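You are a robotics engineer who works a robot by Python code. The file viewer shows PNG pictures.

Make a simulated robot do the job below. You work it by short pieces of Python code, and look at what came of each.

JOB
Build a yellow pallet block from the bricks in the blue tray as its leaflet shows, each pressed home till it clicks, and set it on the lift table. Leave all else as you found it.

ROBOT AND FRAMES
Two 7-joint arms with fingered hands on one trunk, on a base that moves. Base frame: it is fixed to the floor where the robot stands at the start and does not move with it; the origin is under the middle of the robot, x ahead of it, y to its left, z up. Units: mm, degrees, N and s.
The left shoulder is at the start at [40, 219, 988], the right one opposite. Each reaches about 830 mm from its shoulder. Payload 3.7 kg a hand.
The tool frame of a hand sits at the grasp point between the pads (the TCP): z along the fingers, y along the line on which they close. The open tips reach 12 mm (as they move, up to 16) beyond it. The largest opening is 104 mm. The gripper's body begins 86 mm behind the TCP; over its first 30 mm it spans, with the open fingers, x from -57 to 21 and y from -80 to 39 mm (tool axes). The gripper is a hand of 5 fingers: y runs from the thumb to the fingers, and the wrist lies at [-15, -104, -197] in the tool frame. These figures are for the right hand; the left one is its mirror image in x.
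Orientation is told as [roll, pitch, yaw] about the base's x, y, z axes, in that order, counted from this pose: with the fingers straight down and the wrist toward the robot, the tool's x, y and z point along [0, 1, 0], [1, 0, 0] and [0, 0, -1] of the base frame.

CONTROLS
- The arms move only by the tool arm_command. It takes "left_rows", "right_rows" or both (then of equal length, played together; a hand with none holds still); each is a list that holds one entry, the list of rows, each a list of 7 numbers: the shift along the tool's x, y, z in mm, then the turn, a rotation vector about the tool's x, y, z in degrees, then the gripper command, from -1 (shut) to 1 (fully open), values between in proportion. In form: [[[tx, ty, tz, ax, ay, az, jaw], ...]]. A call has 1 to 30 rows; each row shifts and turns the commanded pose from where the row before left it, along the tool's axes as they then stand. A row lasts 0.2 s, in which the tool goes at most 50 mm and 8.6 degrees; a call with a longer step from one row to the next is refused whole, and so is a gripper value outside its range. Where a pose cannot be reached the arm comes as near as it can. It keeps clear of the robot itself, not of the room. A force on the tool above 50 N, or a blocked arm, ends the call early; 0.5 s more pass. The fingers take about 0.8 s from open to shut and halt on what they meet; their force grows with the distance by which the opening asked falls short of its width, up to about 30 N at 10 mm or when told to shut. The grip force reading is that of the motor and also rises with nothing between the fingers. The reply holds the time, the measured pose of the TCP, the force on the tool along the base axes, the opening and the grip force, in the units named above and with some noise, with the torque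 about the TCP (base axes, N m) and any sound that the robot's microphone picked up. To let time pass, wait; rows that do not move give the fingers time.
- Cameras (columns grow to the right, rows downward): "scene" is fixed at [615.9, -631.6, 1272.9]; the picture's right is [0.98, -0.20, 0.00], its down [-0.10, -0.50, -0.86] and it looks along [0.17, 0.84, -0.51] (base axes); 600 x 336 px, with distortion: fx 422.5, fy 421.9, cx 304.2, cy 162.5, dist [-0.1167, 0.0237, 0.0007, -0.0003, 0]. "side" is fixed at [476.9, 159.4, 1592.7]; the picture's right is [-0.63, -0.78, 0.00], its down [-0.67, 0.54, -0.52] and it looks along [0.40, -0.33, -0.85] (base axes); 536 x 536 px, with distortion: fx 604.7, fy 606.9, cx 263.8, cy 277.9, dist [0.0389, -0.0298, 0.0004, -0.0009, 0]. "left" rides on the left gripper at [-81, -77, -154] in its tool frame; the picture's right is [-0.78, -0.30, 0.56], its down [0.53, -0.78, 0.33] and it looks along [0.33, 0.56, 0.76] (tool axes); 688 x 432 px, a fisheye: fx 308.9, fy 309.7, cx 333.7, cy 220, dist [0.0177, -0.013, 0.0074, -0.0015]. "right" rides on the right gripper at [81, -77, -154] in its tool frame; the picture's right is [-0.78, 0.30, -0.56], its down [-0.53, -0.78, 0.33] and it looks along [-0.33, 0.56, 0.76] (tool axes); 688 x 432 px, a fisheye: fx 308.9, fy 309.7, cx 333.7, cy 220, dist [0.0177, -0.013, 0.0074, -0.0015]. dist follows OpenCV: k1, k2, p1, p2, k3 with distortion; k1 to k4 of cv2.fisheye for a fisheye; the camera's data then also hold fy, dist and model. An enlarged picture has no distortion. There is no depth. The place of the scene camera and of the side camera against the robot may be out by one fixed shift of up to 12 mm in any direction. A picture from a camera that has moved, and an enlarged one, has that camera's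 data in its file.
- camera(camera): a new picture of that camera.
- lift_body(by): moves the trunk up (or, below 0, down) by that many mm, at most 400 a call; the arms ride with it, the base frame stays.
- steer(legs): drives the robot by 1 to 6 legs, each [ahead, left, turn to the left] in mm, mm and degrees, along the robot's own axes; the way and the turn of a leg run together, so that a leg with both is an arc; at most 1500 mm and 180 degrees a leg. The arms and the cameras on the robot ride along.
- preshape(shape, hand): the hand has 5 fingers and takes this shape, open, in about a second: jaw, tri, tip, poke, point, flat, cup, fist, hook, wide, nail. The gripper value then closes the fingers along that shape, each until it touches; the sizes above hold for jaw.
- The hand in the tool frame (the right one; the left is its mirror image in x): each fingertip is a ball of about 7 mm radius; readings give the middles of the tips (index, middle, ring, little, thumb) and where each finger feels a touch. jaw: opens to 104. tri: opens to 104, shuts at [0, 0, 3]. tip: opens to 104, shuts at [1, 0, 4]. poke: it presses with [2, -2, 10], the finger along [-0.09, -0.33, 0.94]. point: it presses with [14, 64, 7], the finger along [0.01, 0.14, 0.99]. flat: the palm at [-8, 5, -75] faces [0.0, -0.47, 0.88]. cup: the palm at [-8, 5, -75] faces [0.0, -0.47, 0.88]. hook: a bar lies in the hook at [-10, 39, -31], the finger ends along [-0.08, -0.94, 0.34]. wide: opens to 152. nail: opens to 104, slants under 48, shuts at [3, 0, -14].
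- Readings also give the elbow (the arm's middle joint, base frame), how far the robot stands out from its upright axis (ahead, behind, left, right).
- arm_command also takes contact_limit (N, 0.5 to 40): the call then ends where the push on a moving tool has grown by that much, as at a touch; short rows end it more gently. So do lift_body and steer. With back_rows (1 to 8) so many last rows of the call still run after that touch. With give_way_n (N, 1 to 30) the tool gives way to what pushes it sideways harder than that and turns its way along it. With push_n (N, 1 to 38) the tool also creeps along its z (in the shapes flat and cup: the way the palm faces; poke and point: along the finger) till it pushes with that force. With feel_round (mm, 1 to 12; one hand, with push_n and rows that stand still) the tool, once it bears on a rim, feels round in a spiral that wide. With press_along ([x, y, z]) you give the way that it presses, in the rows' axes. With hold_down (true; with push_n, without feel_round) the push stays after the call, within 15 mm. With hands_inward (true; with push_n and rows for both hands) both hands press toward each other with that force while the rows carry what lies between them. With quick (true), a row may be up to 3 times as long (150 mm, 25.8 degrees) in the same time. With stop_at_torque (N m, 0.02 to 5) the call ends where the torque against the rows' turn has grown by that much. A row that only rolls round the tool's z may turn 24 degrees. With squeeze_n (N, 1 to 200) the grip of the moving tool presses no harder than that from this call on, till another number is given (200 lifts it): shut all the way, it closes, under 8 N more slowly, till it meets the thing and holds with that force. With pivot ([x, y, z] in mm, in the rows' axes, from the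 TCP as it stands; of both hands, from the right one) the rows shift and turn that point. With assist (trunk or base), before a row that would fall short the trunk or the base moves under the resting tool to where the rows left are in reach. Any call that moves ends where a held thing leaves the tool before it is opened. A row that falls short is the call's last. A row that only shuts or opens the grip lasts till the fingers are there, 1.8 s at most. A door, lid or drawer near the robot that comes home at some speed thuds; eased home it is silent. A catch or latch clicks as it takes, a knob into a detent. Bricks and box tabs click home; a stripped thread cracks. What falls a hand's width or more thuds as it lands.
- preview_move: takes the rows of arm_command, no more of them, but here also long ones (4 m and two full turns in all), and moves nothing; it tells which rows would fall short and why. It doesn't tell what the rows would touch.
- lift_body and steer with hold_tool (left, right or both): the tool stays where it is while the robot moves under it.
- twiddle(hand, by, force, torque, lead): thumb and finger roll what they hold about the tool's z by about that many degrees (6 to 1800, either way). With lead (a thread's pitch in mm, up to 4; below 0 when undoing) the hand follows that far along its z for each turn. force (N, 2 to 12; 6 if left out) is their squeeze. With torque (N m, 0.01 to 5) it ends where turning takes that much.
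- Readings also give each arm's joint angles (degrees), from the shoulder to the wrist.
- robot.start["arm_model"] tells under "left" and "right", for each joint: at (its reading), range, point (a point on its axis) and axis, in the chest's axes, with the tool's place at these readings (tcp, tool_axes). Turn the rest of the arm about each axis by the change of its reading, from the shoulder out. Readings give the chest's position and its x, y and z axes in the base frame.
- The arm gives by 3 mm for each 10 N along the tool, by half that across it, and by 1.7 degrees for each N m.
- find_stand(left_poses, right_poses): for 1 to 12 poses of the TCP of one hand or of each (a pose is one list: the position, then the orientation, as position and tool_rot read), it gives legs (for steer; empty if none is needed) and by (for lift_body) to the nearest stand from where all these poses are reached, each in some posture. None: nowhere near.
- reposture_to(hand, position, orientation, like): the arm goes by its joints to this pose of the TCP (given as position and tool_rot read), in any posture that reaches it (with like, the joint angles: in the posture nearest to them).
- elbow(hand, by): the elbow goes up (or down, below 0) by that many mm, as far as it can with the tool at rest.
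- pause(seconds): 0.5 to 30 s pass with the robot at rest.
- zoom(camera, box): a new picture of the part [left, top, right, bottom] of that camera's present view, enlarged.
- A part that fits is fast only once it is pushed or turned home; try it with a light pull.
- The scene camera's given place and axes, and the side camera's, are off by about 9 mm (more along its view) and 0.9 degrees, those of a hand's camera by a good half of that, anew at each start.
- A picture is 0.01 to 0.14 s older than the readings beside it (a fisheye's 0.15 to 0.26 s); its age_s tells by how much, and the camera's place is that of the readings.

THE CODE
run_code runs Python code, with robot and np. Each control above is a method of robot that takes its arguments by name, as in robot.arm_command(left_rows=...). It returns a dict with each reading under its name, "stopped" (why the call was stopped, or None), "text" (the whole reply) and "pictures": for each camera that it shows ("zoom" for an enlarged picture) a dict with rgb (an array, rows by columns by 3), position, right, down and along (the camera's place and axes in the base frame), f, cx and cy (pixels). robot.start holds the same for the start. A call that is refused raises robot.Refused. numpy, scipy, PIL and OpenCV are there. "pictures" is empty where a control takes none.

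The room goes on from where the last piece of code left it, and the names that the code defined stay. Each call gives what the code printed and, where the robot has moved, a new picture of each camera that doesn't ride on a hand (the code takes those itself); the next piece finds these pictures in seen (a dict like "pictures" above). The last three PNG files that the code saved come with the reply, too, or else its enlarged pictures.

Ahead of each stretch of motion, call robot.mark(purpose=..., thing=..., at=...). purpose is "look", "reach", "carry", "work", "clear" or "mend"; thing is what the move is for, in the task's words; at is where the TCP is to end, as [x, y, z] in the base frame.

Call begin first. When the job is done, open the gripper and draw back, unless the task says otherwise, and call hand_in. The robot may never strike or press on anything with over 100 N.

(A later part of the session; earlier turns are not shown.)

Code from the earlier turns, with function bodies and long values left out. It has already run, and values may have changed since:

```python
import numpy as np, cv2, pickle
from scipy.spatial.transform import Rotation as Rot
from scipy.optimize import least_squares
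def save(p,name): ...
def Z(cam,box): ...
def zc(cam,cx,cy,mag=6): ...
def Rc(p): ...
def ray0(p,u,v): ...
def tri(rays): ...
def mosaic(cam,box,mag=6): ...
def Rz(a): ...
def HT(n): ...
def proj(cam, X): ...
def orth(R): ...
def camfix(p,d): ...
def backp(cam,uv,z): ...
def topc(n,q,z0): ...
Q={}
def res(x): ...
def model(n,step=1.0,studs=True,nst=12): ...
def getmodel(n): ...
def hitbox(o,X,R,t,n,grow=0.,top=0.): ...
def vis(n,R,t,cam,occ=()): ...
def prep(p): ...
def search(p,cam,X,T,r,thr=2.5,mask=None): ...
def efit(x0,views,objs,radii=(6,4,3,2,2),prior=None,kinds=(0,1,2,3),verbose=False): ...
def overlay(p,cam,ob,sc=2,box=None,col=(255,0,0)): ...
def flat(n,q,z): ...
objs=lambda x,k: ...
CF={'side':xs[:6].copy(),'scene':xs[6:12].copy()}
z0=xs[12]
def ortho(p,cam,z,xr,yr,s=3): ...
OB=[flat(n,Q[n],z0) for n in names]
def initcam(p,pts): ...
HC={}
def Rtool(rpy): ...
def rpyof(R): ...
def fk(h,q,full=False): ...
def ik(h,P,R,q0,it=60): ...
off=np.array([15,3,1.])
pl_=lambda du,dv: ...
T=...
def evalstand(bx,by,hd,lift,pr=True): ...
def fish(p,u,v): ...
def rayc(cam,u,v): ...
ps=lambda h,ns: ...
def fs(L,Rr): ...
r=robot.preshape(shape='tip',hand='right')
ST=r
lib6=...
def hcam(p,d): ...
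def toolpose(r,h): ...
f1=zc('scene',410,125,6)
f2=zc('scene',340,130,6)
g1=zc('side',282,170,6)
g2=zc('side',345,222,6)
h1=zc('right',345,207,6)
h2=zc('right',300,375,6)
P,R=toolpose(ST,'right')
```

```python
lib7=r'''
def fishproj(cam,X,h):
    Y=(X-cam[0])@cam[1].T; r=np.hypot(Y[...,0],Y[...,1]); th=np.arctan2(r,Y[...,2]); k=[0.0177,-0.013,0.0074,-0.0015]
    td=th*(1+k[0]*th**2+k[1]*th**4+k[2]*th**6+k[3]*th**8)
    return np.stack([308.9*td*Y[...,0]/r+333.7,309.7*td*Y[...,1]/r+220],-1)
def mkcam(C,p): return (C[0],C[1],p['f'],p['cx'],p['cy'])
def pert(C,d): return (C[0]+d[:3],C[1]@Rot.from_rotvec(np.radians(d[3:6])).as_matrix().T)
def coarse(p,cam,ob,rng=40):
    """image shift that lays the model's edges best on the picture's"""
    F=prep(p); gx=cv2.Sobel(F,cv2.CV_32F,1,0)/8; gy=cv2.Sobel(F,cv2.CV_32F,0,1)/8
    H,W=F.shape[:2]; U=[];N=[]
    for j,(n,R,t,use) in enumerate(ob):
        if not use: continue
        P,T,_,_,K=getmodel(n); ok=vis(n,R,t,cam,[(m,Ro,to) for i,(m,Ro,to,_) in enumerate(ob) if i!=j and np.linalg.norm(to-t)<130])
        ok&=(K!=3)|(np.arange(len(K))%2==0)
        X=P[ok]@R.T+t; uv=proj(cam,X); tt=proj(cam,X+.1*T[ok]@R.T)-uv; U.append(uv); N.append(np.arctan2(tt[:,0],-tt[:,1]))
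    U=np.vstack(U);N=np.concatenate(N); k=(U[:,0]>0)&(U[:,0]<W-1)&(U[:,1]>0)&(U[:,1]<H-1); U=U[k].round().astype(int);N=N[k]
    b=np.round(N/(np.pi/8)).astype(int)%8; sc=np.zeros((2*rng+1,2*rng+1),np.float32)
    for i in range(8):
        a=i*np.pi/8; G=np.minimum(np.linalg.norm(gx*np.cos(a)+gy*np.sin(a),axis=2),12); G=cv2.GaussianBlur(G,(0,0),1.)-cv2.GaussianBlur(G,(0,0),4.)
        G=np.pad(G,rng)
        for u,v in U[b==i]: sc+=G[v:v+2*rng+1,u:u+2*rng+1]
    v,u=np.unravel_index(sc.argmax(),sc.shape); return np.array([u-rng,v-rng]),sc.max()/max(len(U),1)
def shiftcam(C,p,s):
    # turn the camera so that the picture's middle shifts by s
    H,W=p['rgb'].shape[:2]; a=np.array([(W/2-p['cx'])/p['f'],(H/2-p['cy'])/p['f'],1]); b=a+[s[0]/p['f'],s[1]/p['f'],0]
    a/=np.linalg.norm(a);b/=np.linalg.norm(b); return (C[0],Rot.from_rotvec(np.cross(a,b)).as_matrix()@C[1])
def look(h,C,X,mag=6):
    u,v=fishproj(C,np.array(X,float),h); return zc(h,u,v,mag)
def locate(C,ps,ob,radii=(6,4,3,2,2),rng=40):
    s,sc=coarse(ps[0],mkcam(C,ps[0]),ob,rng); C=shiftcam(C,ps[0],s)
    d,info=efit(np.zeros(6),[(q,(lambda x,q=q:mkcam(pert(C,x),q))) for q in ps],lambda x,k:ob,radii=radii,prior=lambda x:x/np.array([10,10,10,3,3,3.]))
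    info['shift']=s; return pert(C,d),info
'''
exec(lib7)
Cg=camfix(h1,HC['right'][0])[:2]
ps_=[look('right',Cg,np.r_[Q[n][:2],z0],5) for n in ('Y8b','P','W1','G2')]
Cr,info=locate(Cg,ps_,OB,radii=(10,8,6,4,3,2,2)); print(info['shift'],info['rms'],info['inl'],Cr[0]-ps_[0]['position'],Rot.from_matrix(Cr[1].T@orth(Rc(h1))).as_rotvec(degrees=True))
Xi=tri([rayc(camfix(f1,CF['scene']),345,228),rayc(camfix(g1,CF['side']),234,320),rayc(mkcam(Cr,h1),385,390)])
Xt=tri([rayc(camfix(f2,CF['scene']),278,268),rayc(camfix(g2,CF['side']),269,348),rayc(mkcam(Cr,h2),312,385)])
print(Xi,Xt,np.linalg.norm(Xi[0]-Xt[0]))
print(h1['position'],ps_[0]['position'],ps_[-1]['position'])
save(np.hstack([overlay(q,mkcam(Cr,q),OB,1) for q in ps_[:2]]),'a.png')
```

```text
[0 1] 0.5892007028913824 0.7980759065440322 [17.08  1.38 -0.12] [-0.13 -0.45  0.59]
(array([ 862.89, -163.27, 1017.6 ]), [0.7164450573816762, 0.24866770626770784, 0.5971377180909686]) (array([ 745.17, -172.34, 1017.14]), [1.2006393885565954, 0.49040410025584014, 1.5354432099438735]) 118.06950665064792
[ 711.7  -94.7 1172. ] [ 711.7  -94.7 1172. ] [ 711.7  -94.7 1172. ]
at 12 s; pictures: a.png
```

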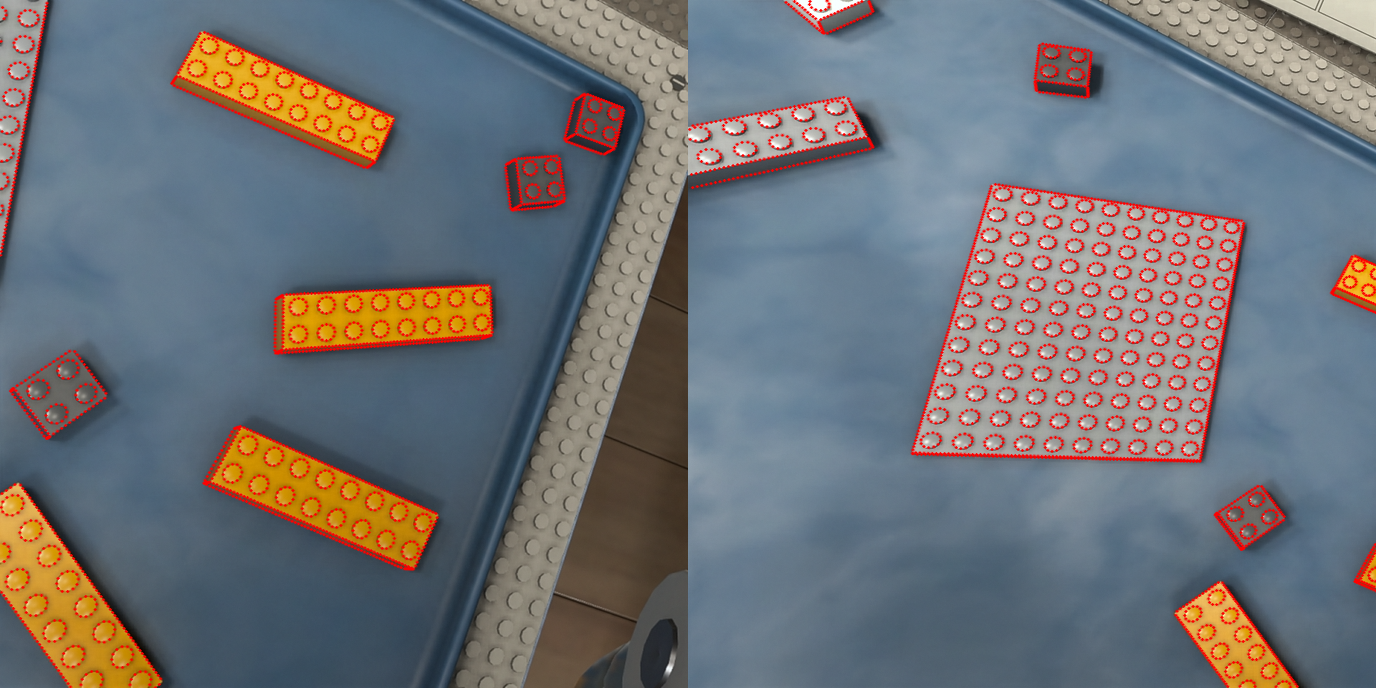

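```python
lib8=r'''
LOG=[]; CAL=[]; CMD={}; GRIP={'left':1.,'right':1.}
def gval(w): return float(np.clip(2*w/104-1,-1,1))
def cam_of(h,P,R):
    t,Rm=MT[h]; return (P+R@t, Rm@R.T)
def tool_of(h,C):
    t,Rm=MT[h]; R=C[1].T@Rm; return C[0]-R@t,R
def b2m(P,R):
    Rg=Rot.from_rotvec(np.radians(G[3:])).as_matrix(); return Rg@(P-GC)+GC+G[:3],Rg@R
def m2b(P):
    Rg=Rot.from_rotvec(np.radians(G[3:])).as_matrix(); return Rg.T@(np.array(P,float)-GC-G[:3])+GC
GC=np.array([780,-30,770.])
def calib(pr=True):
    global G
    def unpack(x):
        return x[:6],{h:(MT0[h][0]+x[6+6*i:9+6*i],MT0[h][1]@Rot.from_rotvec(np.radians(x[9+6*i:12+6*i])).as_matrix()) for i,h in enumerate(('right','left'))}
    def res(x):
        g,mt=unpack(x); Rg=Rot.from_rotvec(np.radians(g[3:])).as_matrix(); r=[]
        for h,P,R,C,w in CAL:
            Rv=C[1].T@mt[h][1]; Pv=C[0]-Rv@mt[h][0]
            r+=[w*(Pv-(Rg@(P-GC)+GC+g[:3]))/.6, w*Rot.from_matrix(Rv@(Rg@R).T).as_rotvec(degrees=True)/.12]
        r+=[g[3:]/np.array([.1,.1,1]),x[6:]/np.array([5,5,5,.6,.6,.6]*2)]
        for h,(t,sd) in MTP.items(): r.append((mt[h][0]-t)/sd)
        return np.concatenate(r)
    s=least_squares(res,np.zeros(18),loss='soft_l1'); G,mt=unpack(s.x); MT.update(mt)
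    if pr: print('G',G,'R',MT['right'][0],s.x[9:12],'L',MT['left'][0],s.x[15:18],'rms',np.sqrt(np.mean(s.fun**2)).round(2))
    return s
def plan(P0,R0_,wps,R1,v=42.,w=7.8,rotend=.85,nmin=2):
    """Bezier path through control points wps (last is the end)"""
    from math import comb
    cp=np.array([P0]+list(wps),float); n=len(cp)-1; t=np.linspace(0,1,400)[:,None]
    B=sum(comb(n,i)*t**i*(1-t)**(n-i)*cp[i] for i in range(n+1)); s=np.r_[0,np.cumsum(np.linalg.norm(np.diff(B,axis=0),axis=1))]; L=s[-1]
    rv=Rot.from_matrix(R1@R0_.T).as_rotvec(); ang=np.degrees(np.linalg.norm(rv))
    for N in range(nmin,200):
        k=np.arange(N); sp=np.minimum(1,np.minimum((k+.8)/2.,(N-k-.3)/3.)); u=np.r_[0,np.cumsum(sp)]/sp.sum()
        kr=np.minimum(1,np.minimum((k+1)/2.,np.maximum(0,(N-k-(1 if N>5 else 0))/2.))); ur=np.r_[0,np.cumsum(kr)]/kr.sum()
        if np.diff(u).max()*L<=v and np.diff(ur).max()*ang<=w: break
    return [(np.array([np.interp(a*L,s,B[:,j]) for j in range(3)]) if L>1e-6 else P0, Rot.from_rotvec(rv*b).as_matrix()@R0_) for a,b in zip(u[1:],ur[1:])]
def torows(P,R,poses,g):
    rows=[]; g=np.broadcast_to(g,(len(poses),))
    for (p,r),gi in zip(poses,g):
        rows.append([float(v) for v in np.r_[(p-P)@R,Rot.from_matrix(R.T@r).as_rotvec(degrees=True),gi]]); P,R=p,r
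    return rows
def brief(r,h):
    print(h,'t',r.get('time_s'),'stop',r['stopped'],'pos',b2m(*toolpose(r,h))[0],'rot',r[h+'_tool_rot'],'F',r[h+'_contact_force'],'w',r[h+'_gripper_width'],'gf',r[h+'_gripper_force'],'tips',r[h+'_fingertips'][0],r[h+'_fingertips'][4],'elb',r[h+'_elbow'])
    ex=[l for l in r['text'].split('\n') if not l.startswith(('time_s','left_position','right_position','left_tool','right_tool','left_contact_force:','right_contact_force:','left_ft','right_ft','left_gripper','right_gripper','left_shape','right_shape','left_fingertips','right_fingertips','left_joint','right_joint','left_elbow','right_elbow','trunk tr','robot x','stands','chest'))]
    if ex: print('   ',ex)
def send(rows,**kw):
    """rows: {hand: rows}"""
    global ST
    r=robot.arm_command(**{h+'_rows':[v] for h,v in rows.items()},**kw); ST=r; LOG.append((rows,kw,r))
    for h in rows: GRIP[h]=rows[h][-1][6]; brief(r,h)
    return r
def go(h,wps,R1,g=None,v=42.,w=7.8,nmin=2,check=True,extra=0,**kw):
    if np.ndim(R1)==0: R1=Rtool([0,0,R1])
    P,R=CMD[h]; poses=plan(P,R,wps,R1,v,w,nmin=nmin); poses+=[poses[-1]]*extra
    if callable(g): g=[g(p) for p,_ in poses]
    rows=torows(P,R,poses,GRIP[h] if g is None else g)
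    if check:
        pv=robot.preview_move(**{h+'_rows':[rows[:30]]})
        if 'short' in pv['text'] and 'no row' not in pv['text'].lower(): print('PREVIEW',pv['text']); 
        if check=='only': print(pv['text']); return rows
    r=send({h:rows},**kw)
    CMD[h]=poses[-1] if not r['stopped'] else b2m(*toolpose(r,h))
    return r
'''
exec(lib8)
def nom(sg):
    Rm=np.array([[-0.78*sg,0.30*sg,-0.56*sg][0:1]*0+[-0.78,0.30*sg,-0.56*sg],[-0.53*sg,-0.78,0.33],[-0.33*sg,0.56,0.76]]); return (np.array([81.*sg,-77,-154]),orth(Rm))
MT0={'right':nom(1),'left':nom(-1)}; MT=dict(MT0); G=np.zeros(6)
for h in ('right','left'):
    d,p=HC[h]; CAL.append((h,*toolpose(robot.start,h),camfix(p,d)[:2],.5))
CAL.append(('right',*toolpose(ST,'right'),Cr,1.))
MTP={'right':(np.array([80,-69.5,-152.3]),1.0)}
calib()
CMD['right']=tool_of('right',Cr); CMD['left']=b2m(*toolpose(ST,'left'))
print(CMD['right'][0],rpyof(CMD['right'][1]))
tgt=np.r_[Q['D3'][:2],z0+40]
rows=go('right',[tgt+[0,0,80],tgt],-21.3,gval(30),check='only'); print(len(rows))
```

```text
G [ 9.29  4.26  3.74  0.   -0.03  0.18] R [  79.95  -69.78 -152.45] [0.45 0.24 0.29] L [ -79.16  -73.57 -151.33] [ 0.2  -0.35 -0.15] rms 0.4
[ 804.01 -167.86 1019.28] [-0.    0.13  4.29]
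every row is in reach
right fingertips at the last pose, as now bent (base frame): [[822.0, -132.0, 792.0], [762.0, -118.0, 841.0], [752.0, -132.0, 849.0], [746.0, -141.0, 856.0], [712.0, -89.0, 792.0]]
8
at 15 s; pictures: scene, side
```

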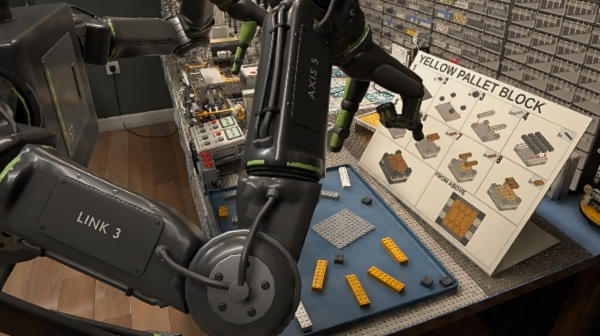

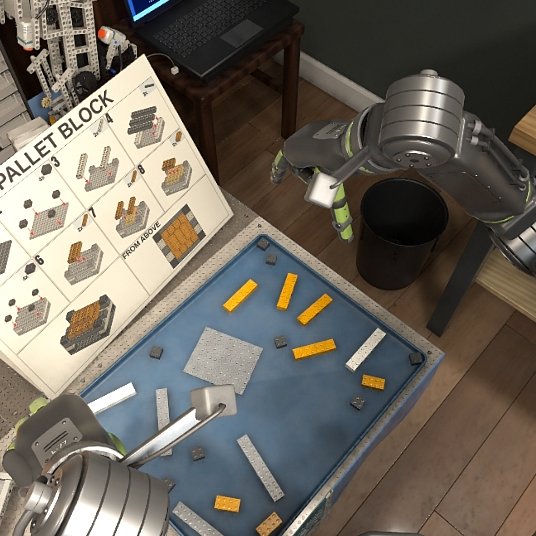

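```python
def mark(purpose,thing,at): robot.mark(purpose=purpose,thing=thing,at=[round(float(v),1) for v in m2b(at)])
tgt=np.r_[Q['D3'][:2],z0+34]
mark('reach','dark grey 2x2 brick',np.r_[Q['D3'][:2],z0+12])
r=go('right',[tgt+[0,0,80],tgt],-21.3,gval(30))
C=cam_of('right',*b2m(*toolpose(r,'right')))
p1=look('right',C,np.r_[Q['D3'][:2],z0+12]); p2=look('right',C,np.r_[Q['P'][:2],z0],4.5)
save(np.hstack([p1['rgb'],p2['rgb']]),'a.png')
print((np.array(p1['position'])-toolpose(r,'right')[0])@toolpose(r,'right')[1])
```

```text
right t 17.8 stop None pos [ 777.93 -103.88  794.03] rot [-0.1, 0.1, -21.4] F [0.8, -0.7, 0.9] w 29.8 gf 0.0 tips [0.3, 22.0, 4.1] [-0.3, -22.9, 2.7] elb [574.7, -359.7, 931.4]
    ["right joints allow a turn about the tool's z of: [80.0, -250.0]"]
[  80.53  -78.01 -154.9 ]
at 18 s; pictures: scene, side, a.png
```

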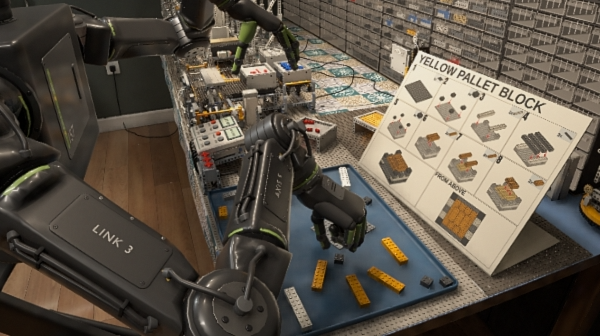

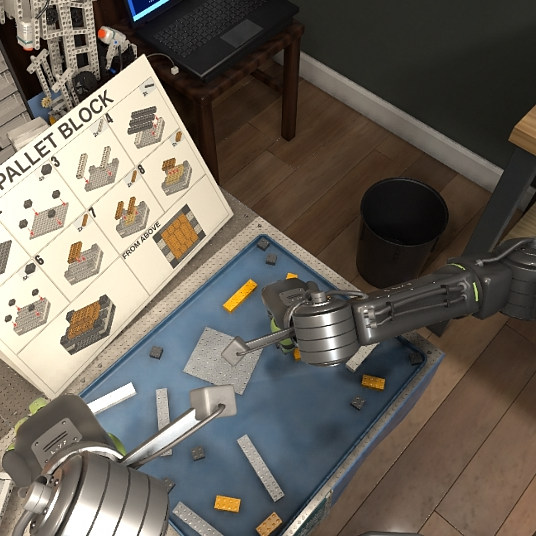

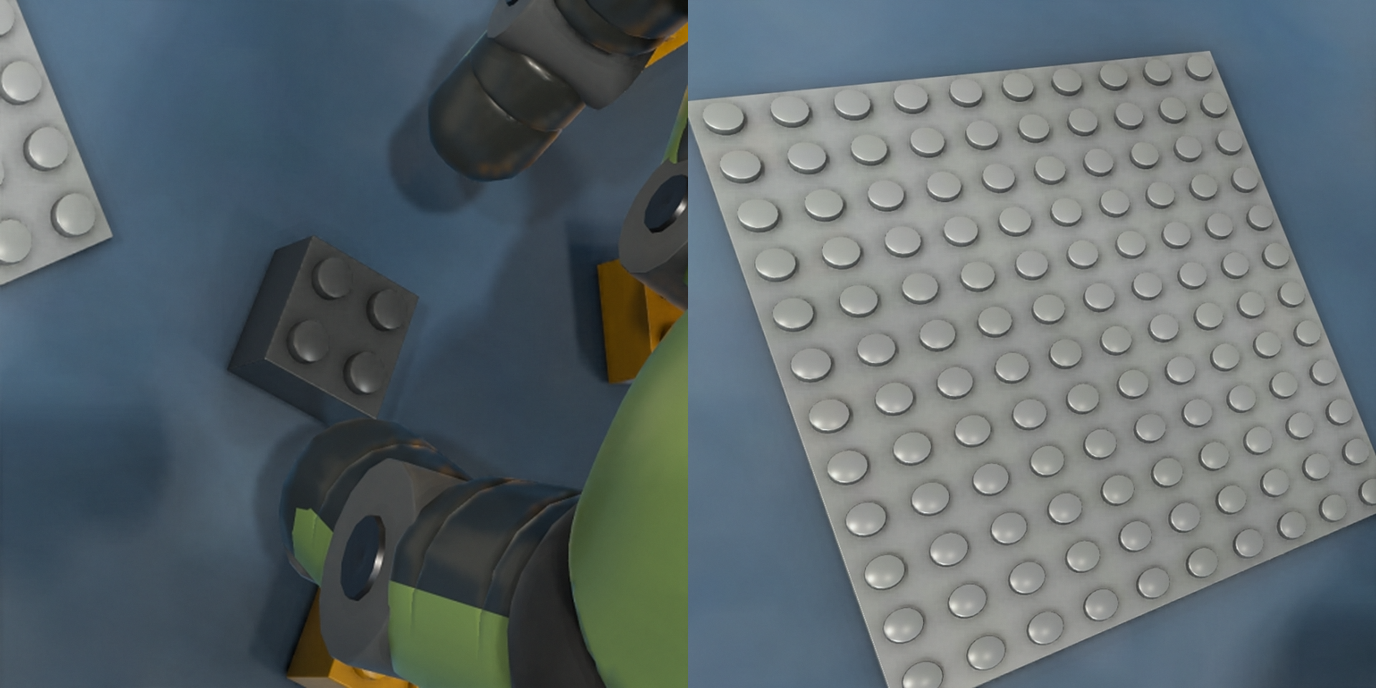

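```python
C1,info=locate(C,[p2,p1],OB); print(info['shift'],info['rms'],info['inl'])
P,R=tool_of('right',C1); print(P,rpyof(R))
p2b=look('right',C,np.r_[Q['P'][:2],z0],4.5); p1b=look('right',C,np.r_[Q['D3'][:2],z0+12])
C2,info=locate(C1,[p2b,p1b],OB); P,R=tool_of('right',C2); print(P,rpyof(R),p2b['position'],p2['position'])
def drawtips(im,p,C,h,r,sc=1):
    P,R=tool_of(h,C)
    for k in (0,4):
        X=P+R@np.array(r[h+'_fingertips'][k]); cam=mkcam(C,p); d=X-C[0]; d/=np.linalg.norm(d); a=np.cross(d,[0,0,1]);a/=np.linalg.norm(a);b=np.cross(d,a)
        for t in np.arange(0,6.28,.15):
            u,v=proj(cam,X+7*(a*np.cos(t)+b*np.sin(t)))*sc; cv2.circle(im,(int(u),int(v)),1,(0,255,255),-1)
    return im
im=drawtips(overlay(p1b,mkcam(C2,p1b),OB,1),p1b,C2,'right',ST)
q=zc('scene',338,245,6); ims=overlay(q,camfix(q,CF['scene']),OB,2)
for k in (0,4):
    u,v=proj(camfix(q,CF['scene']),P+R@np.array(ST['right_fingertips'][k]))*2; cv2.circle(ims,(int(u),int(v)),int(2*7*q['f']/720),(0,255,255),1)
save(im,'a.png'); save(ims,'b.png')
```

```text
[-5 -2] 0.9165714128081734 0.49413735343383586
[ 778.02 -104.48  792.73] [ -0.53   0.52 -21.27]
[ 777.66 -104.67  791.53] [ -0.06   0.06 -21.29] [725.5  -4.5 945.2] [725.5  -4.5 945.2]
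at 18 s; pictures: a.png, b.png
```

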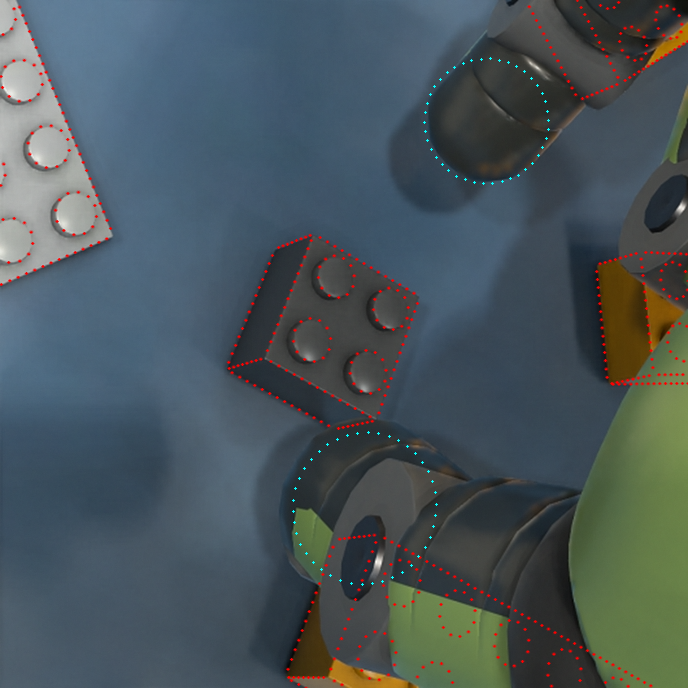

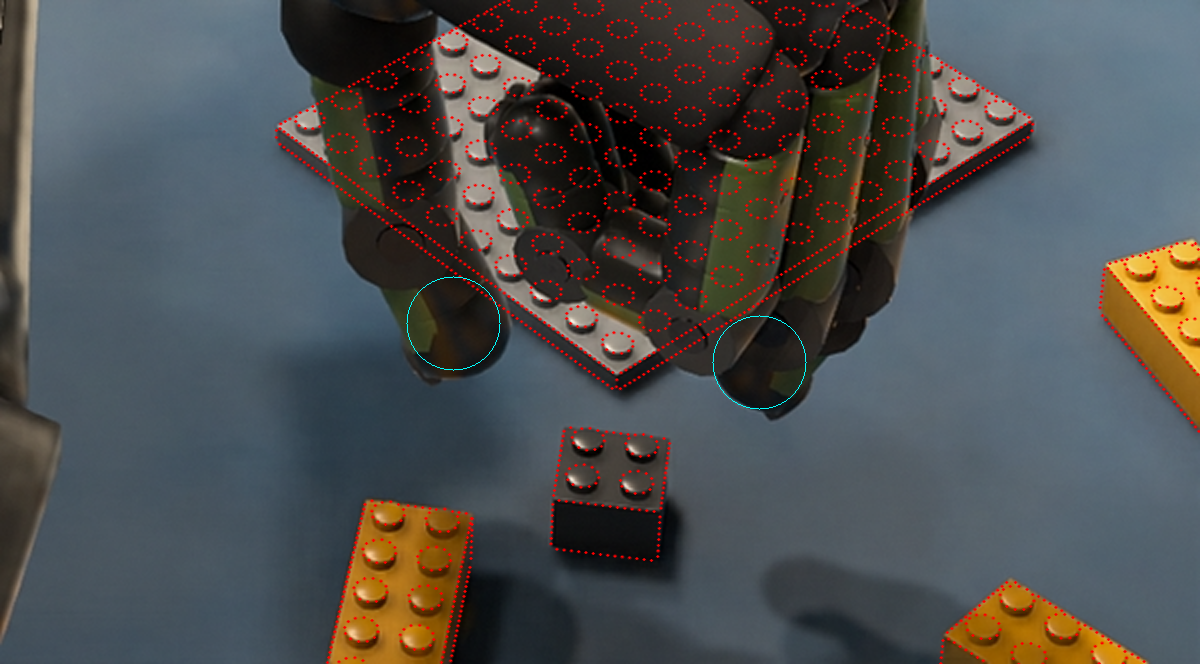

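```python
lib9=r'''
def locate(C,ps,ob,rng=40,docoarse=True):
    s=None
    if docoarse:
        s,sc=coarse(ps[0],mkcam(C,ps[0]),ob,rng); C=shiftcam(C,ps[0],s)
    for radii in ((8,6,6,4,4),(4,3,3),(3,3,2.5)):
        d,info=efit(np.zeros(6),[(q,(lambda x,q=q:mkcam(pert(C,x),q))) for q in ps],lambda x,k:ob,radii=radii,prior=lambda x:x/np.array([10,10,10,3,3,3.]))
        C=pert(C,d)
    info['shift']=s; info['last']=d; return C,info
'''
exec(lib9)
C2,info=locate(C2,[p2b,p1b],OB); print(info['rms'],info['inl'],info['last'])
CMD['right']=tool_of('right',C2); print(CMD['right'][0])
CAL.append(('right',*toolpose(ST,'right'),C2,1.))
tgt=np.r_[Q['D3'][:2],z0+12.3]
r=go('right',[tgt+[0,0,10],tgt],-21.3,v=8,contact_limit=3,extra=2)
C=cam_of('right',*CMD['right'])
p1=look('right',C,np.r_[Q['D3'][:2],z0+12]); p2=look('right',C,np.r_[Q['P'][:2],z0],4.5)
C1,info=locate(C,[p2,p1],OB); print(info['shift'],info['rms'],info['inl'])
P,R=tool_of('right',C1); print(P,P[2]-z0,rpyof(R))
save(drawtips(overlay(p1,mkcam(C1,p1),OB,1),p1,C1,'right',ST),'a.png')
q=zc('scene',338,255,6); save(cv2.resize(q['rgb'],None,fx=2,fy=2,interpolation=cv2.INTER_CUBIC),'b.png')
```

```text
0.7681714565988599 0.6033229491173416 [-0.1   0.02 -0.04 -0.01 -0.03  0.  ]
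[ 777.68 -104.66  791.55]
right t 19.5 stop None pos [ 778.96 -108.97  770.53] rot [-0.1, 0.1, -21.4] F [1.2, -0.7, -0.7] w 30.0 gf 0.0 tips [0.3, 22.0, 4.1] [-0.3, -22.9, 2.7] elb [567.1, -360.2, 923.9]
    ['left_mean force: [-0.11, 0.24, 0.06]', 'right_mean force: [-0.23, -0.26, 0.55]', "right joints allow a turn about the tool's z of: [80.0, -240.0]"]
[-16   3] 0.8527971521418346 0.5392921415716857
[ 778.36 -108.65  769.  ] 12.67209950039478 [ -0.13   0.07 -21.36]
at 20 s; pictures: scene, side, a.png, b.png
```

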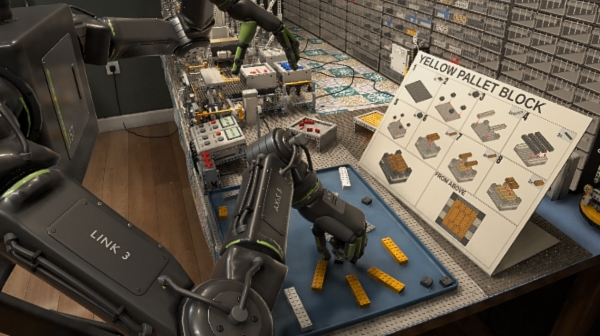

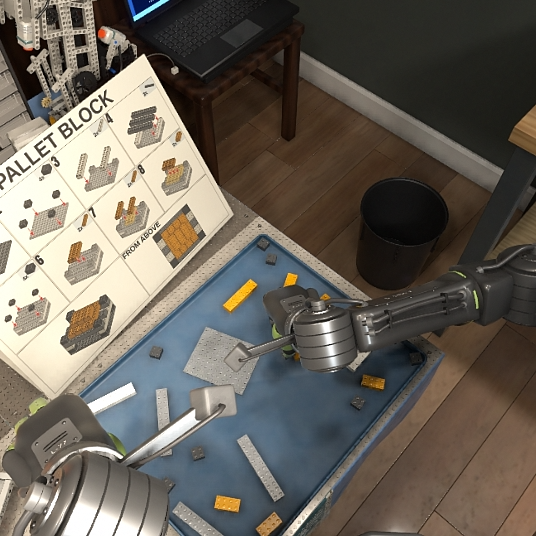

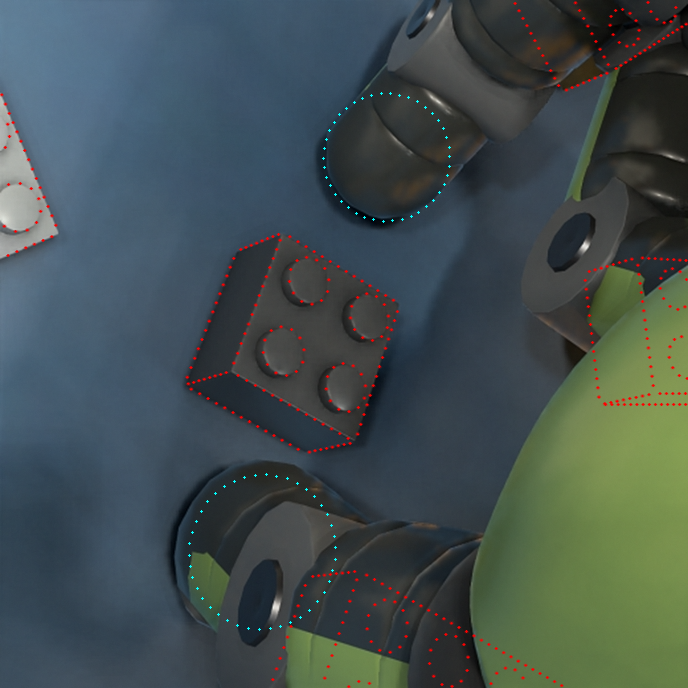

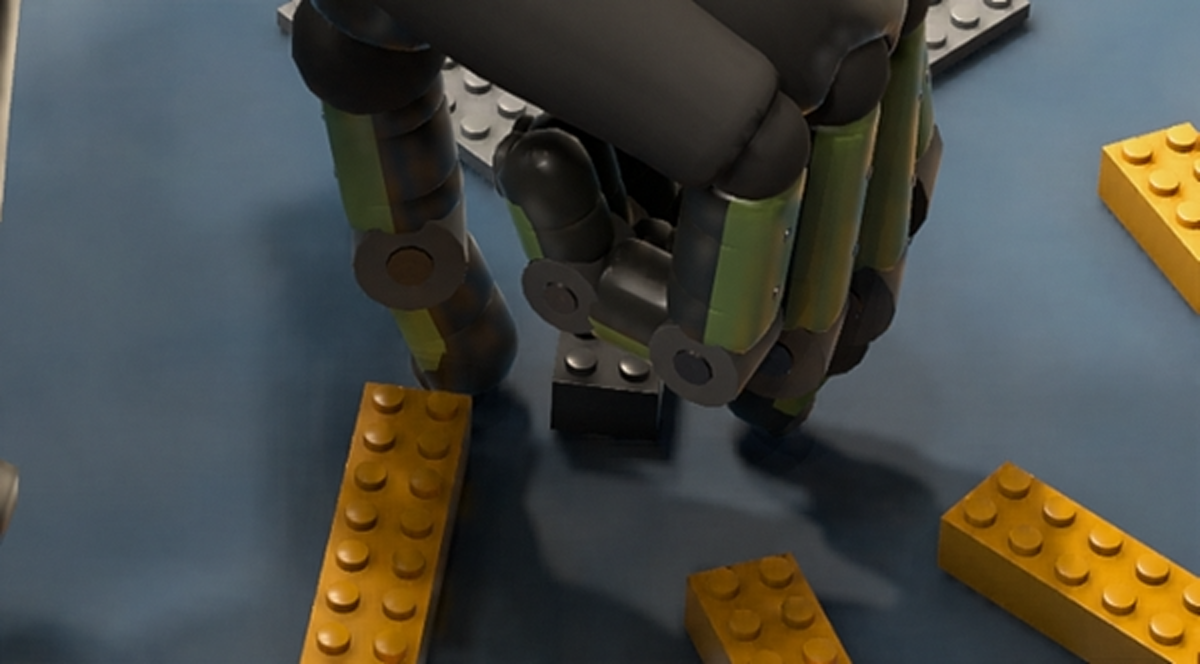

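```python
CMD['right']=(P,R); CAL.append(('right',*toolpose(ST,'right'),C1,1.))
tgt=np.r_[Q['D3'][:2],z0+12.3]
poses=[(tgt,Rtool([0,0,-21.3]))]*3
r=send({'right':torows(P,R,poses,[gval(26),gval(22),-1])},squeeze_n=15); CMD['right']=poses[-1]
C=cam_of('right',*CMD['right'])
p1=look('right',C,np.r_[Q['D3'][:2],z0+12]); p2=look('right',C,np.r_[Q['P'][:2],z0],4.5)
OBx=[o for o in OB if o[0]!='D3']
C1,info=locate(C,[p2],OBx); print(info['shift'],info['rms'],info['inl'])
P,R=tool_of('right',C1); print(P,P[2]-z0,rpyof(R))
save(drawtips(overlay(p1,mkcam(C1,p1),OB,1),p1,C1,'right',ST),'a.png')
q=zc('scene',338,255,6); save(cv2.resize(q['rgb'],None,fx=2,fy=2,interpolation=cv2.INTER_CUBIC),'b.png')
save(overlay(p2,mkcam(C1,p2),OBx,2),'c.png')
```

```text
right t 20.9 stop None pos [ 777.15 -107.48  770.23] rot [0.0, -0.1, -21.6] F [-0.9, -2.3, 5.6] w 6.3 gf 3.6 tips [1.8, 11.0, 4.2] [-0.4, -11.0, 3.0] elb [565.4, -360.1, 921.8]
    ['left_mean force: [-0.15, 0.04, 0.01]', 'right_mean force: [-0.45, -0.89, 1.99]', "right joints allow a turn about the tool's z of: [80.0, -240.0]"]
[-6 -2] 0.8766516717863834 0.5200553250345782
[ 777.84 -107.77  768.75] 12.418886842908137 [ -0.04  -0.04 -21.39]
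at 21 s; pictures: scene, side, a.png, b.png, c.png
```

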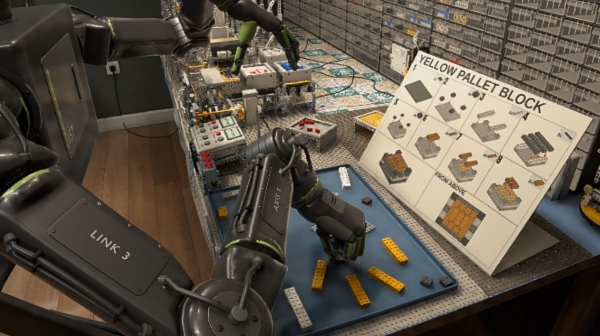

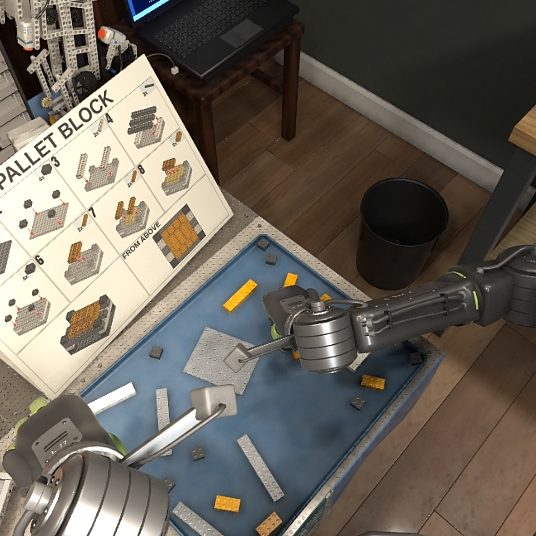

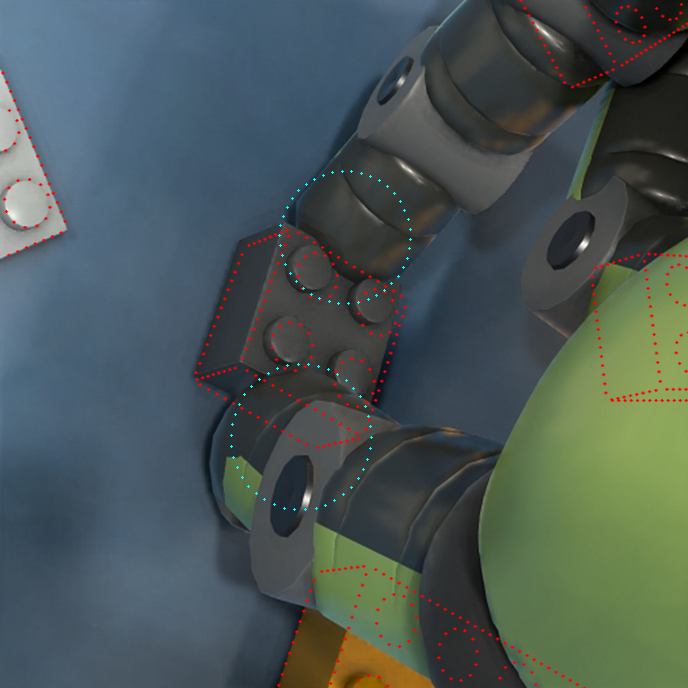

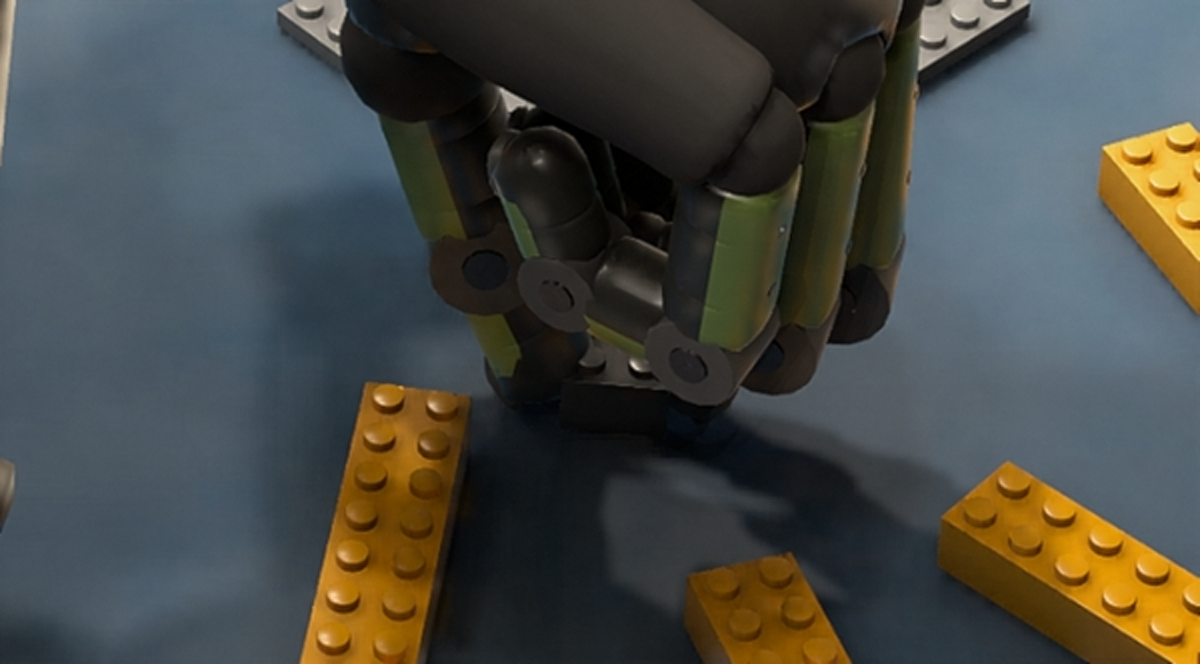

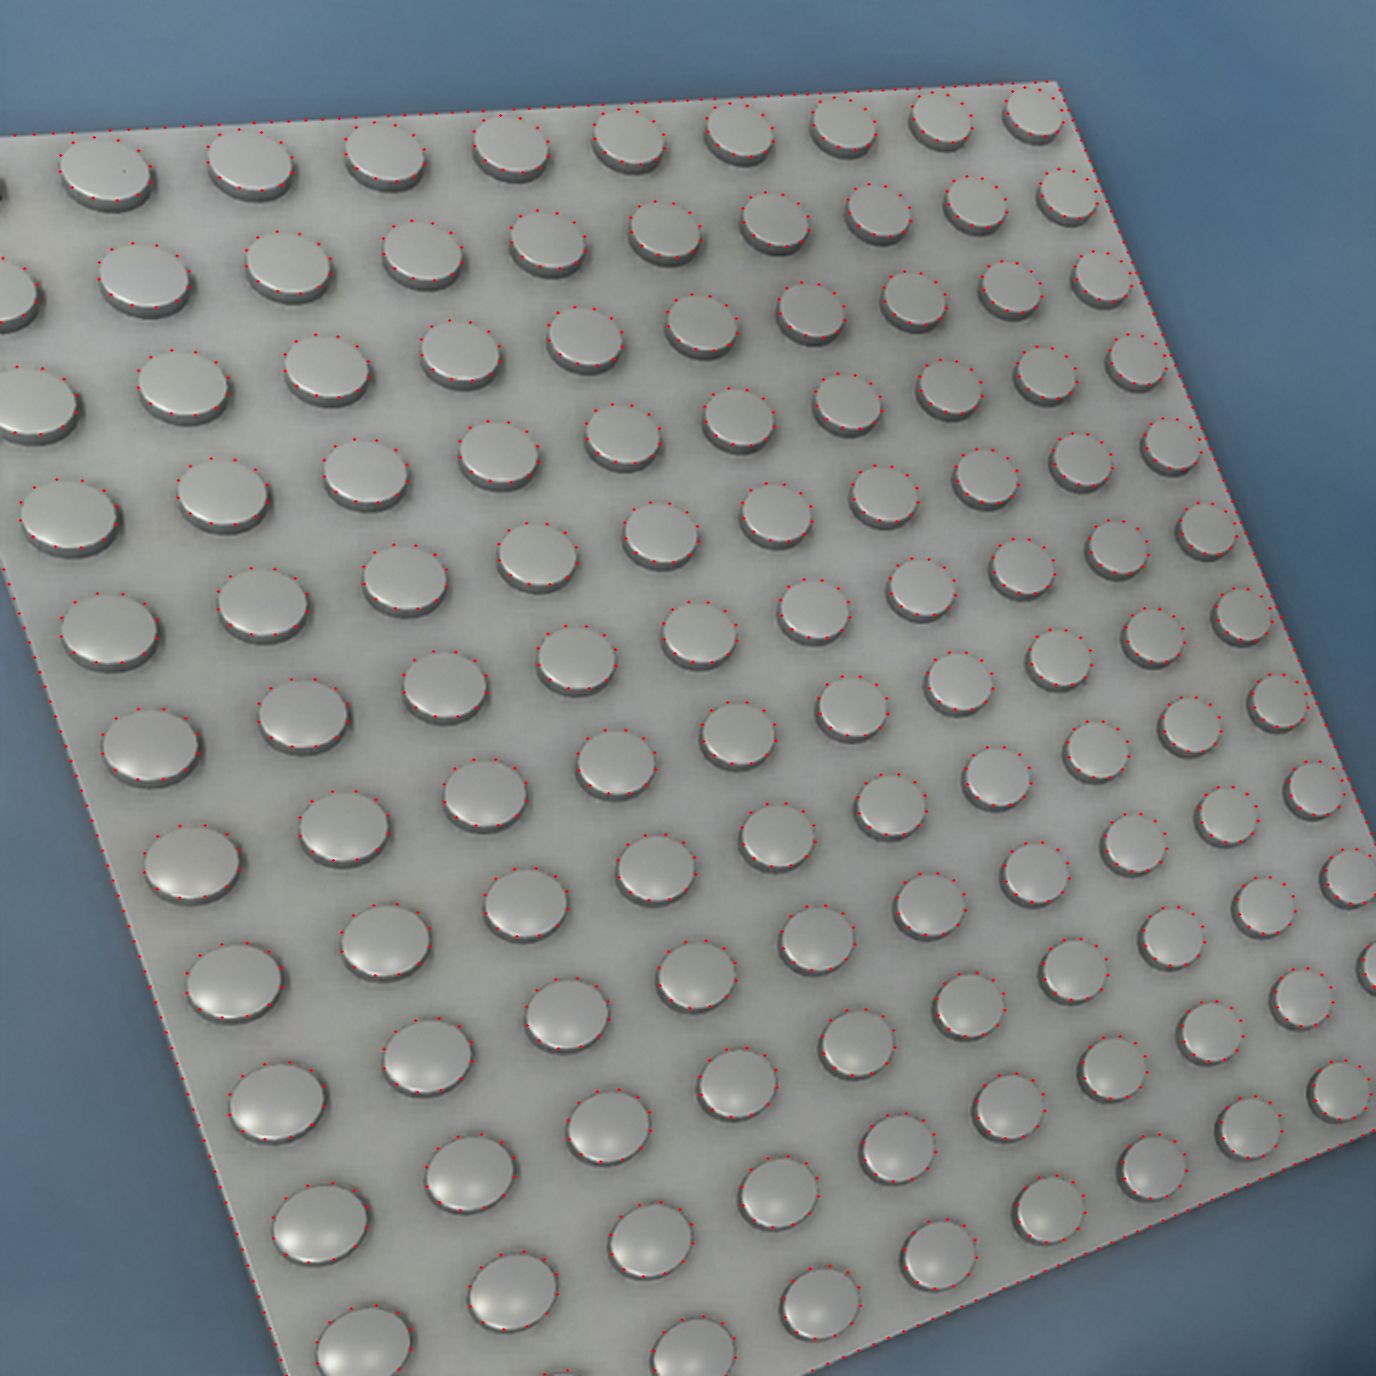

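```python
r=robot.pause(seconds=0.5); ST=r; brief(r,'right'); print(r['text'])
p1=look('right',C,np.r_[Q['D3'][:2],z0+12]); p2=look('right',C,np.r_[Q['P'][:2],z0],4.5)
C1,info=locate(C1,[p2],OBx); print(info['shift'],info['rms'],info['inl'])
P,R=tool_of('right',C1); print(P,P[2]-z0,rpyof(R))
save(np.hstack([p1['rgb'],drawtips(overlay(p1,mkcam(C1,p1),OB,1),p1,C1,'right',ST)]),'a.png')
q=zc('scene',338,255,6); save(cv2.resize((255*(q['rgb']/255.)**.6).astype(np.uint8),None,fx=2,fy=2,interpolation=cv2.INTER_CUBIC),'b.png')
```

```text
right t 21.4 stop None pos [ 777.65 -107.68  770.33] rot [0.1, -0.1, -21.6] F [0.9, -1.7, 1.6] w 3.2 gf 15.5 tips [2.1, 8.6, 4.1] [-2.2, -8.2, 2.2] elb [565.4, -360.1, 921.8]
    ['left_mean force: [-0.25, 0.07, -0.22]', 'right_mean force: [0.0, -2.2, 3.3]', 'right_touch: [[1.9, 7.5, 4.1], -, -, -, [-1.2, -6.0, 1.2]]']
time_s: 21.4
left_position: [688.7, 183.2, 1014.5]
left_tool_rot: [0.0, 0.0, 4.1]
left_contact_force: [-0.5, 0.3, -0.6]
left_mean force: [-0.25, 0.07, -0.22]
left_ft_torque: [0.01, -0.01, 0.02]
left_gripper_width: 103.9
left_gripper_force: 0.0
left_shape: jaw
left_fingertips: [[-5.5, 58.1, 3.6], [11.2, 58.8, 4.8], [28.3, 59.9, 0.3], [42.9, 57.4, -19.1], [0.6, -58.9, 2.0]]
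left_joint angles: [72.9, 41.4, -42.3, 127.8, 61.2, -115.6, 63.0]
left_elbow: [526.8, 417.6, 1035.6]
right_position: [768.1, -111.9, 766.6]
right_tool_rot: [0.1, -0.1, -21.6]
right_contact_force: [0.9, -1.7, 1.6]
right_mean force: [0.0, -2.2, 3.3]
right_ft_torque: [0.03, 0.06, -0.03]
right_gripper_width: 3.2
right_gripper_force: 15.5
right_shape: tip
right_fingertips: [[2.1, 8.6, 4.1], [-8.0, -2.6, -50.2], [-23.8, -7.8, -58.3], [-35.5, -8.5, -65.3], [-2.2, -8.2, 2.2]]
right_touch: [[1.9, 7.5, 4.1], -, -, -, [-1.2, -6.0, 1.2]]
right_joint angles: [51.5, 30.1, -68.5, 109.3, 21.0, -101.5, 88.4]
right_elbow: [565.4, -360.1, 921.8]
trunk travel left (down, up): [-333.0, 139.0]
robot x, y, heading: [276.5, -20.2, 4.2]
stands out: [527.0, 383.0, 495.0, 432.0]
chest position: [277.4, -18.7, 1095.0]
chest axes: [[0.9975, 0.0713, -0.0016], [-0.0713, 0.9975, -0.0001], [0.0016, 0.0002, 1.0]]
[2 2] 0.8733243781069752 0.5213498622589532
[ 778.05 -107.35  768.9 ] 12.573311763508968 [ -0.05  -0.07 -21.38]
at 21 s; pictures: scene, side, a.png, b.png
```

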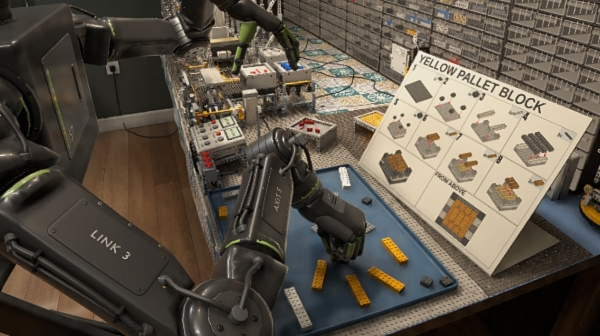

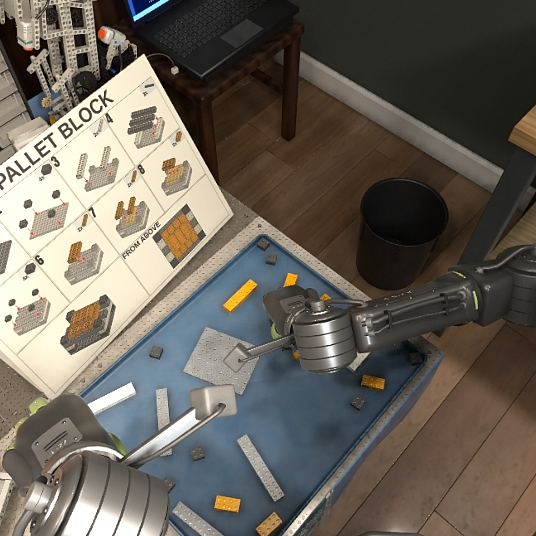

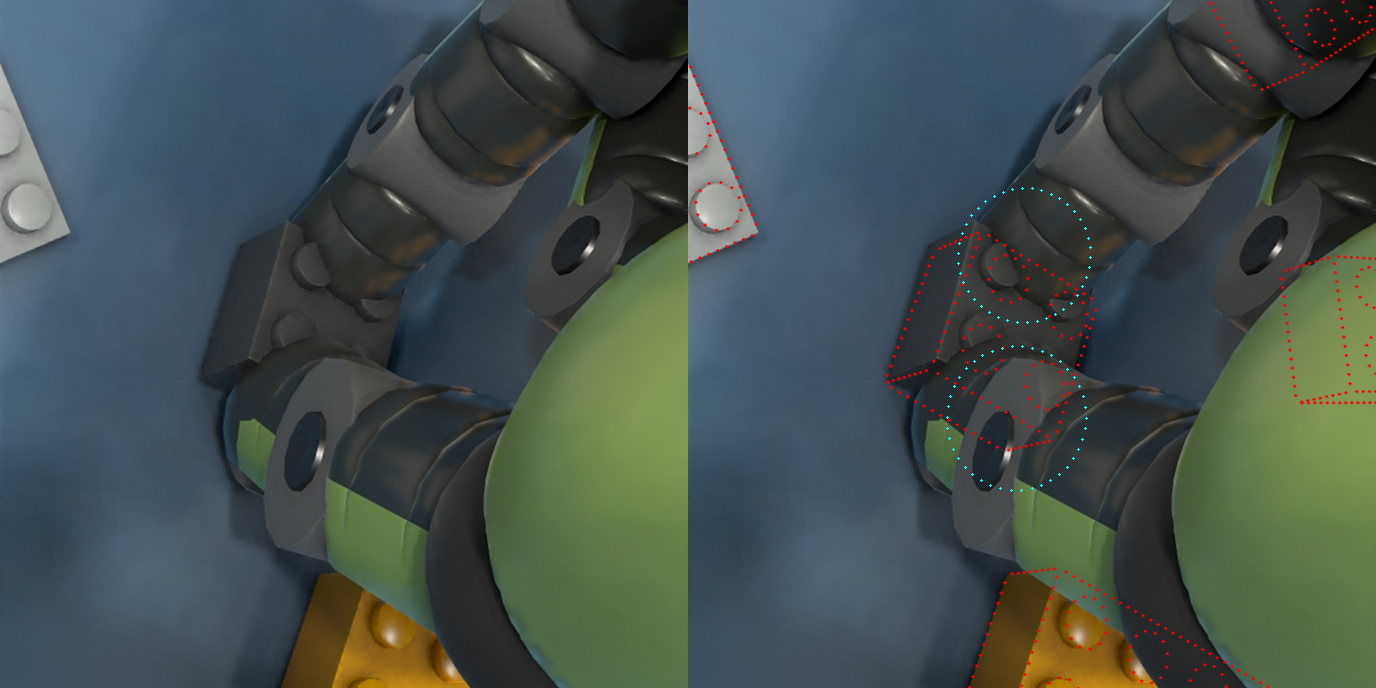

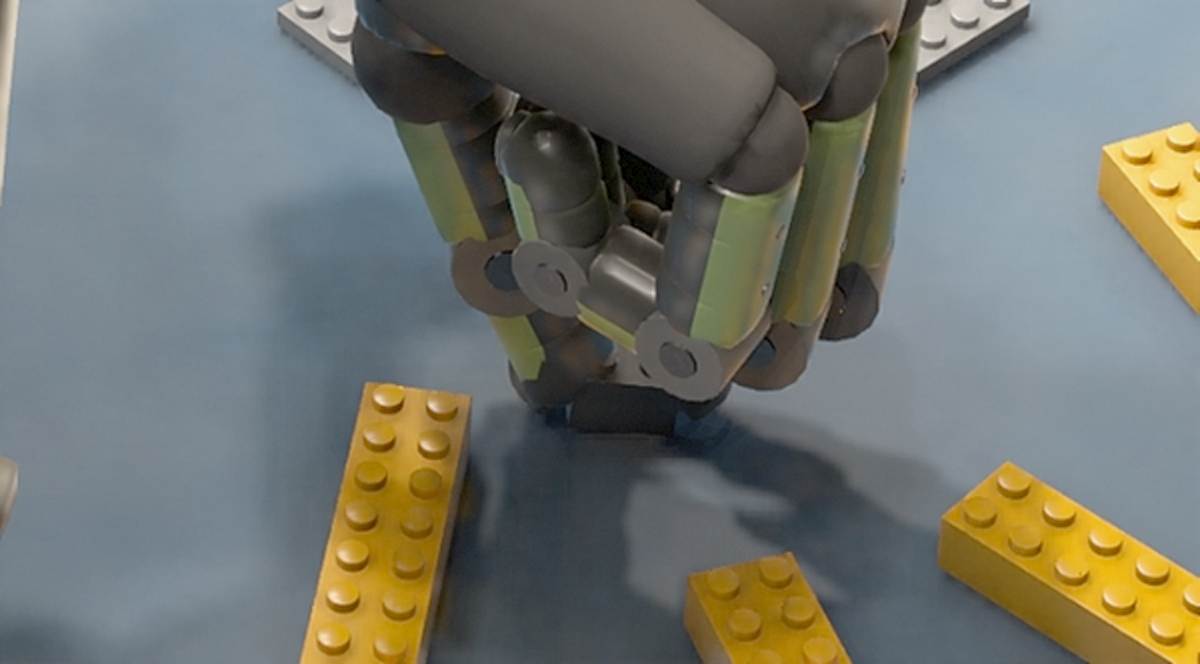

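```python
mark('carry','dark grey 2x2 brick',np.r_[pl_(-40,-32),z0+16])
P,R=CMD['right']
poses=[(P,R),(P+[0,0,3],R),(P+[0,0,10],R),(P+[0,0,16],R),(P+[0,0,18],R),(P+[0,0,18],R)]
r=send({'right':torows(P,R,poses,-1)},squeeze_n=6); CMD['right']=poses[-1]
C=cam_of('right',*CMD['right'])
p1=look('right',C,CMD['right'][0]+[0,0,-4]); p2=look('right',C,np.r_[Q['P'][:2],z0],4.5)
C1,info=locate(C,[p2],OBx); print(info['shift'],info['rms'],info['inl'])
P,R=tool_of('right',C1); print(P,P[2]-z0,rpyof(R))
gam=lambda im:(255*(im/255.)**.6).astype(np.uint8)
save(gam(p1['rgb']),'a.png')
q=zc('scene',338,250,6); save(cv2.resize(gam(q['rgb']),None,fx=2,fy=2,interpolation=cv2.INTER_CUBIC),'b.png')
```

```text
right t 22.8 stop None pos [ 776.24 -108.08  787.33] rot [0.0, -0.1, -21.5] F [-0.4, 0.4, 0.0] w 1.7 gf 5.8 tips [1.7, 8.9, 4.6] [-2.9, -8.7, 3.2] elb [573.1, -363.2, 930.7]
    ['right_touch: [[1.2, 7.7, 4.8], -, -, -, [-2.6, -7.0, 2.3]]', "right joints allow a turn about the tool's z of: [80.0, -250.0]"]
[-6  3] 0.8149507347612468 0.5407268170426065
[ 778.65 -107.7   785.36] 29.032559978234644 [  0.07  -0.02 -21.28]
at 23 s; pictures: scene, side, a.png, b.png
```

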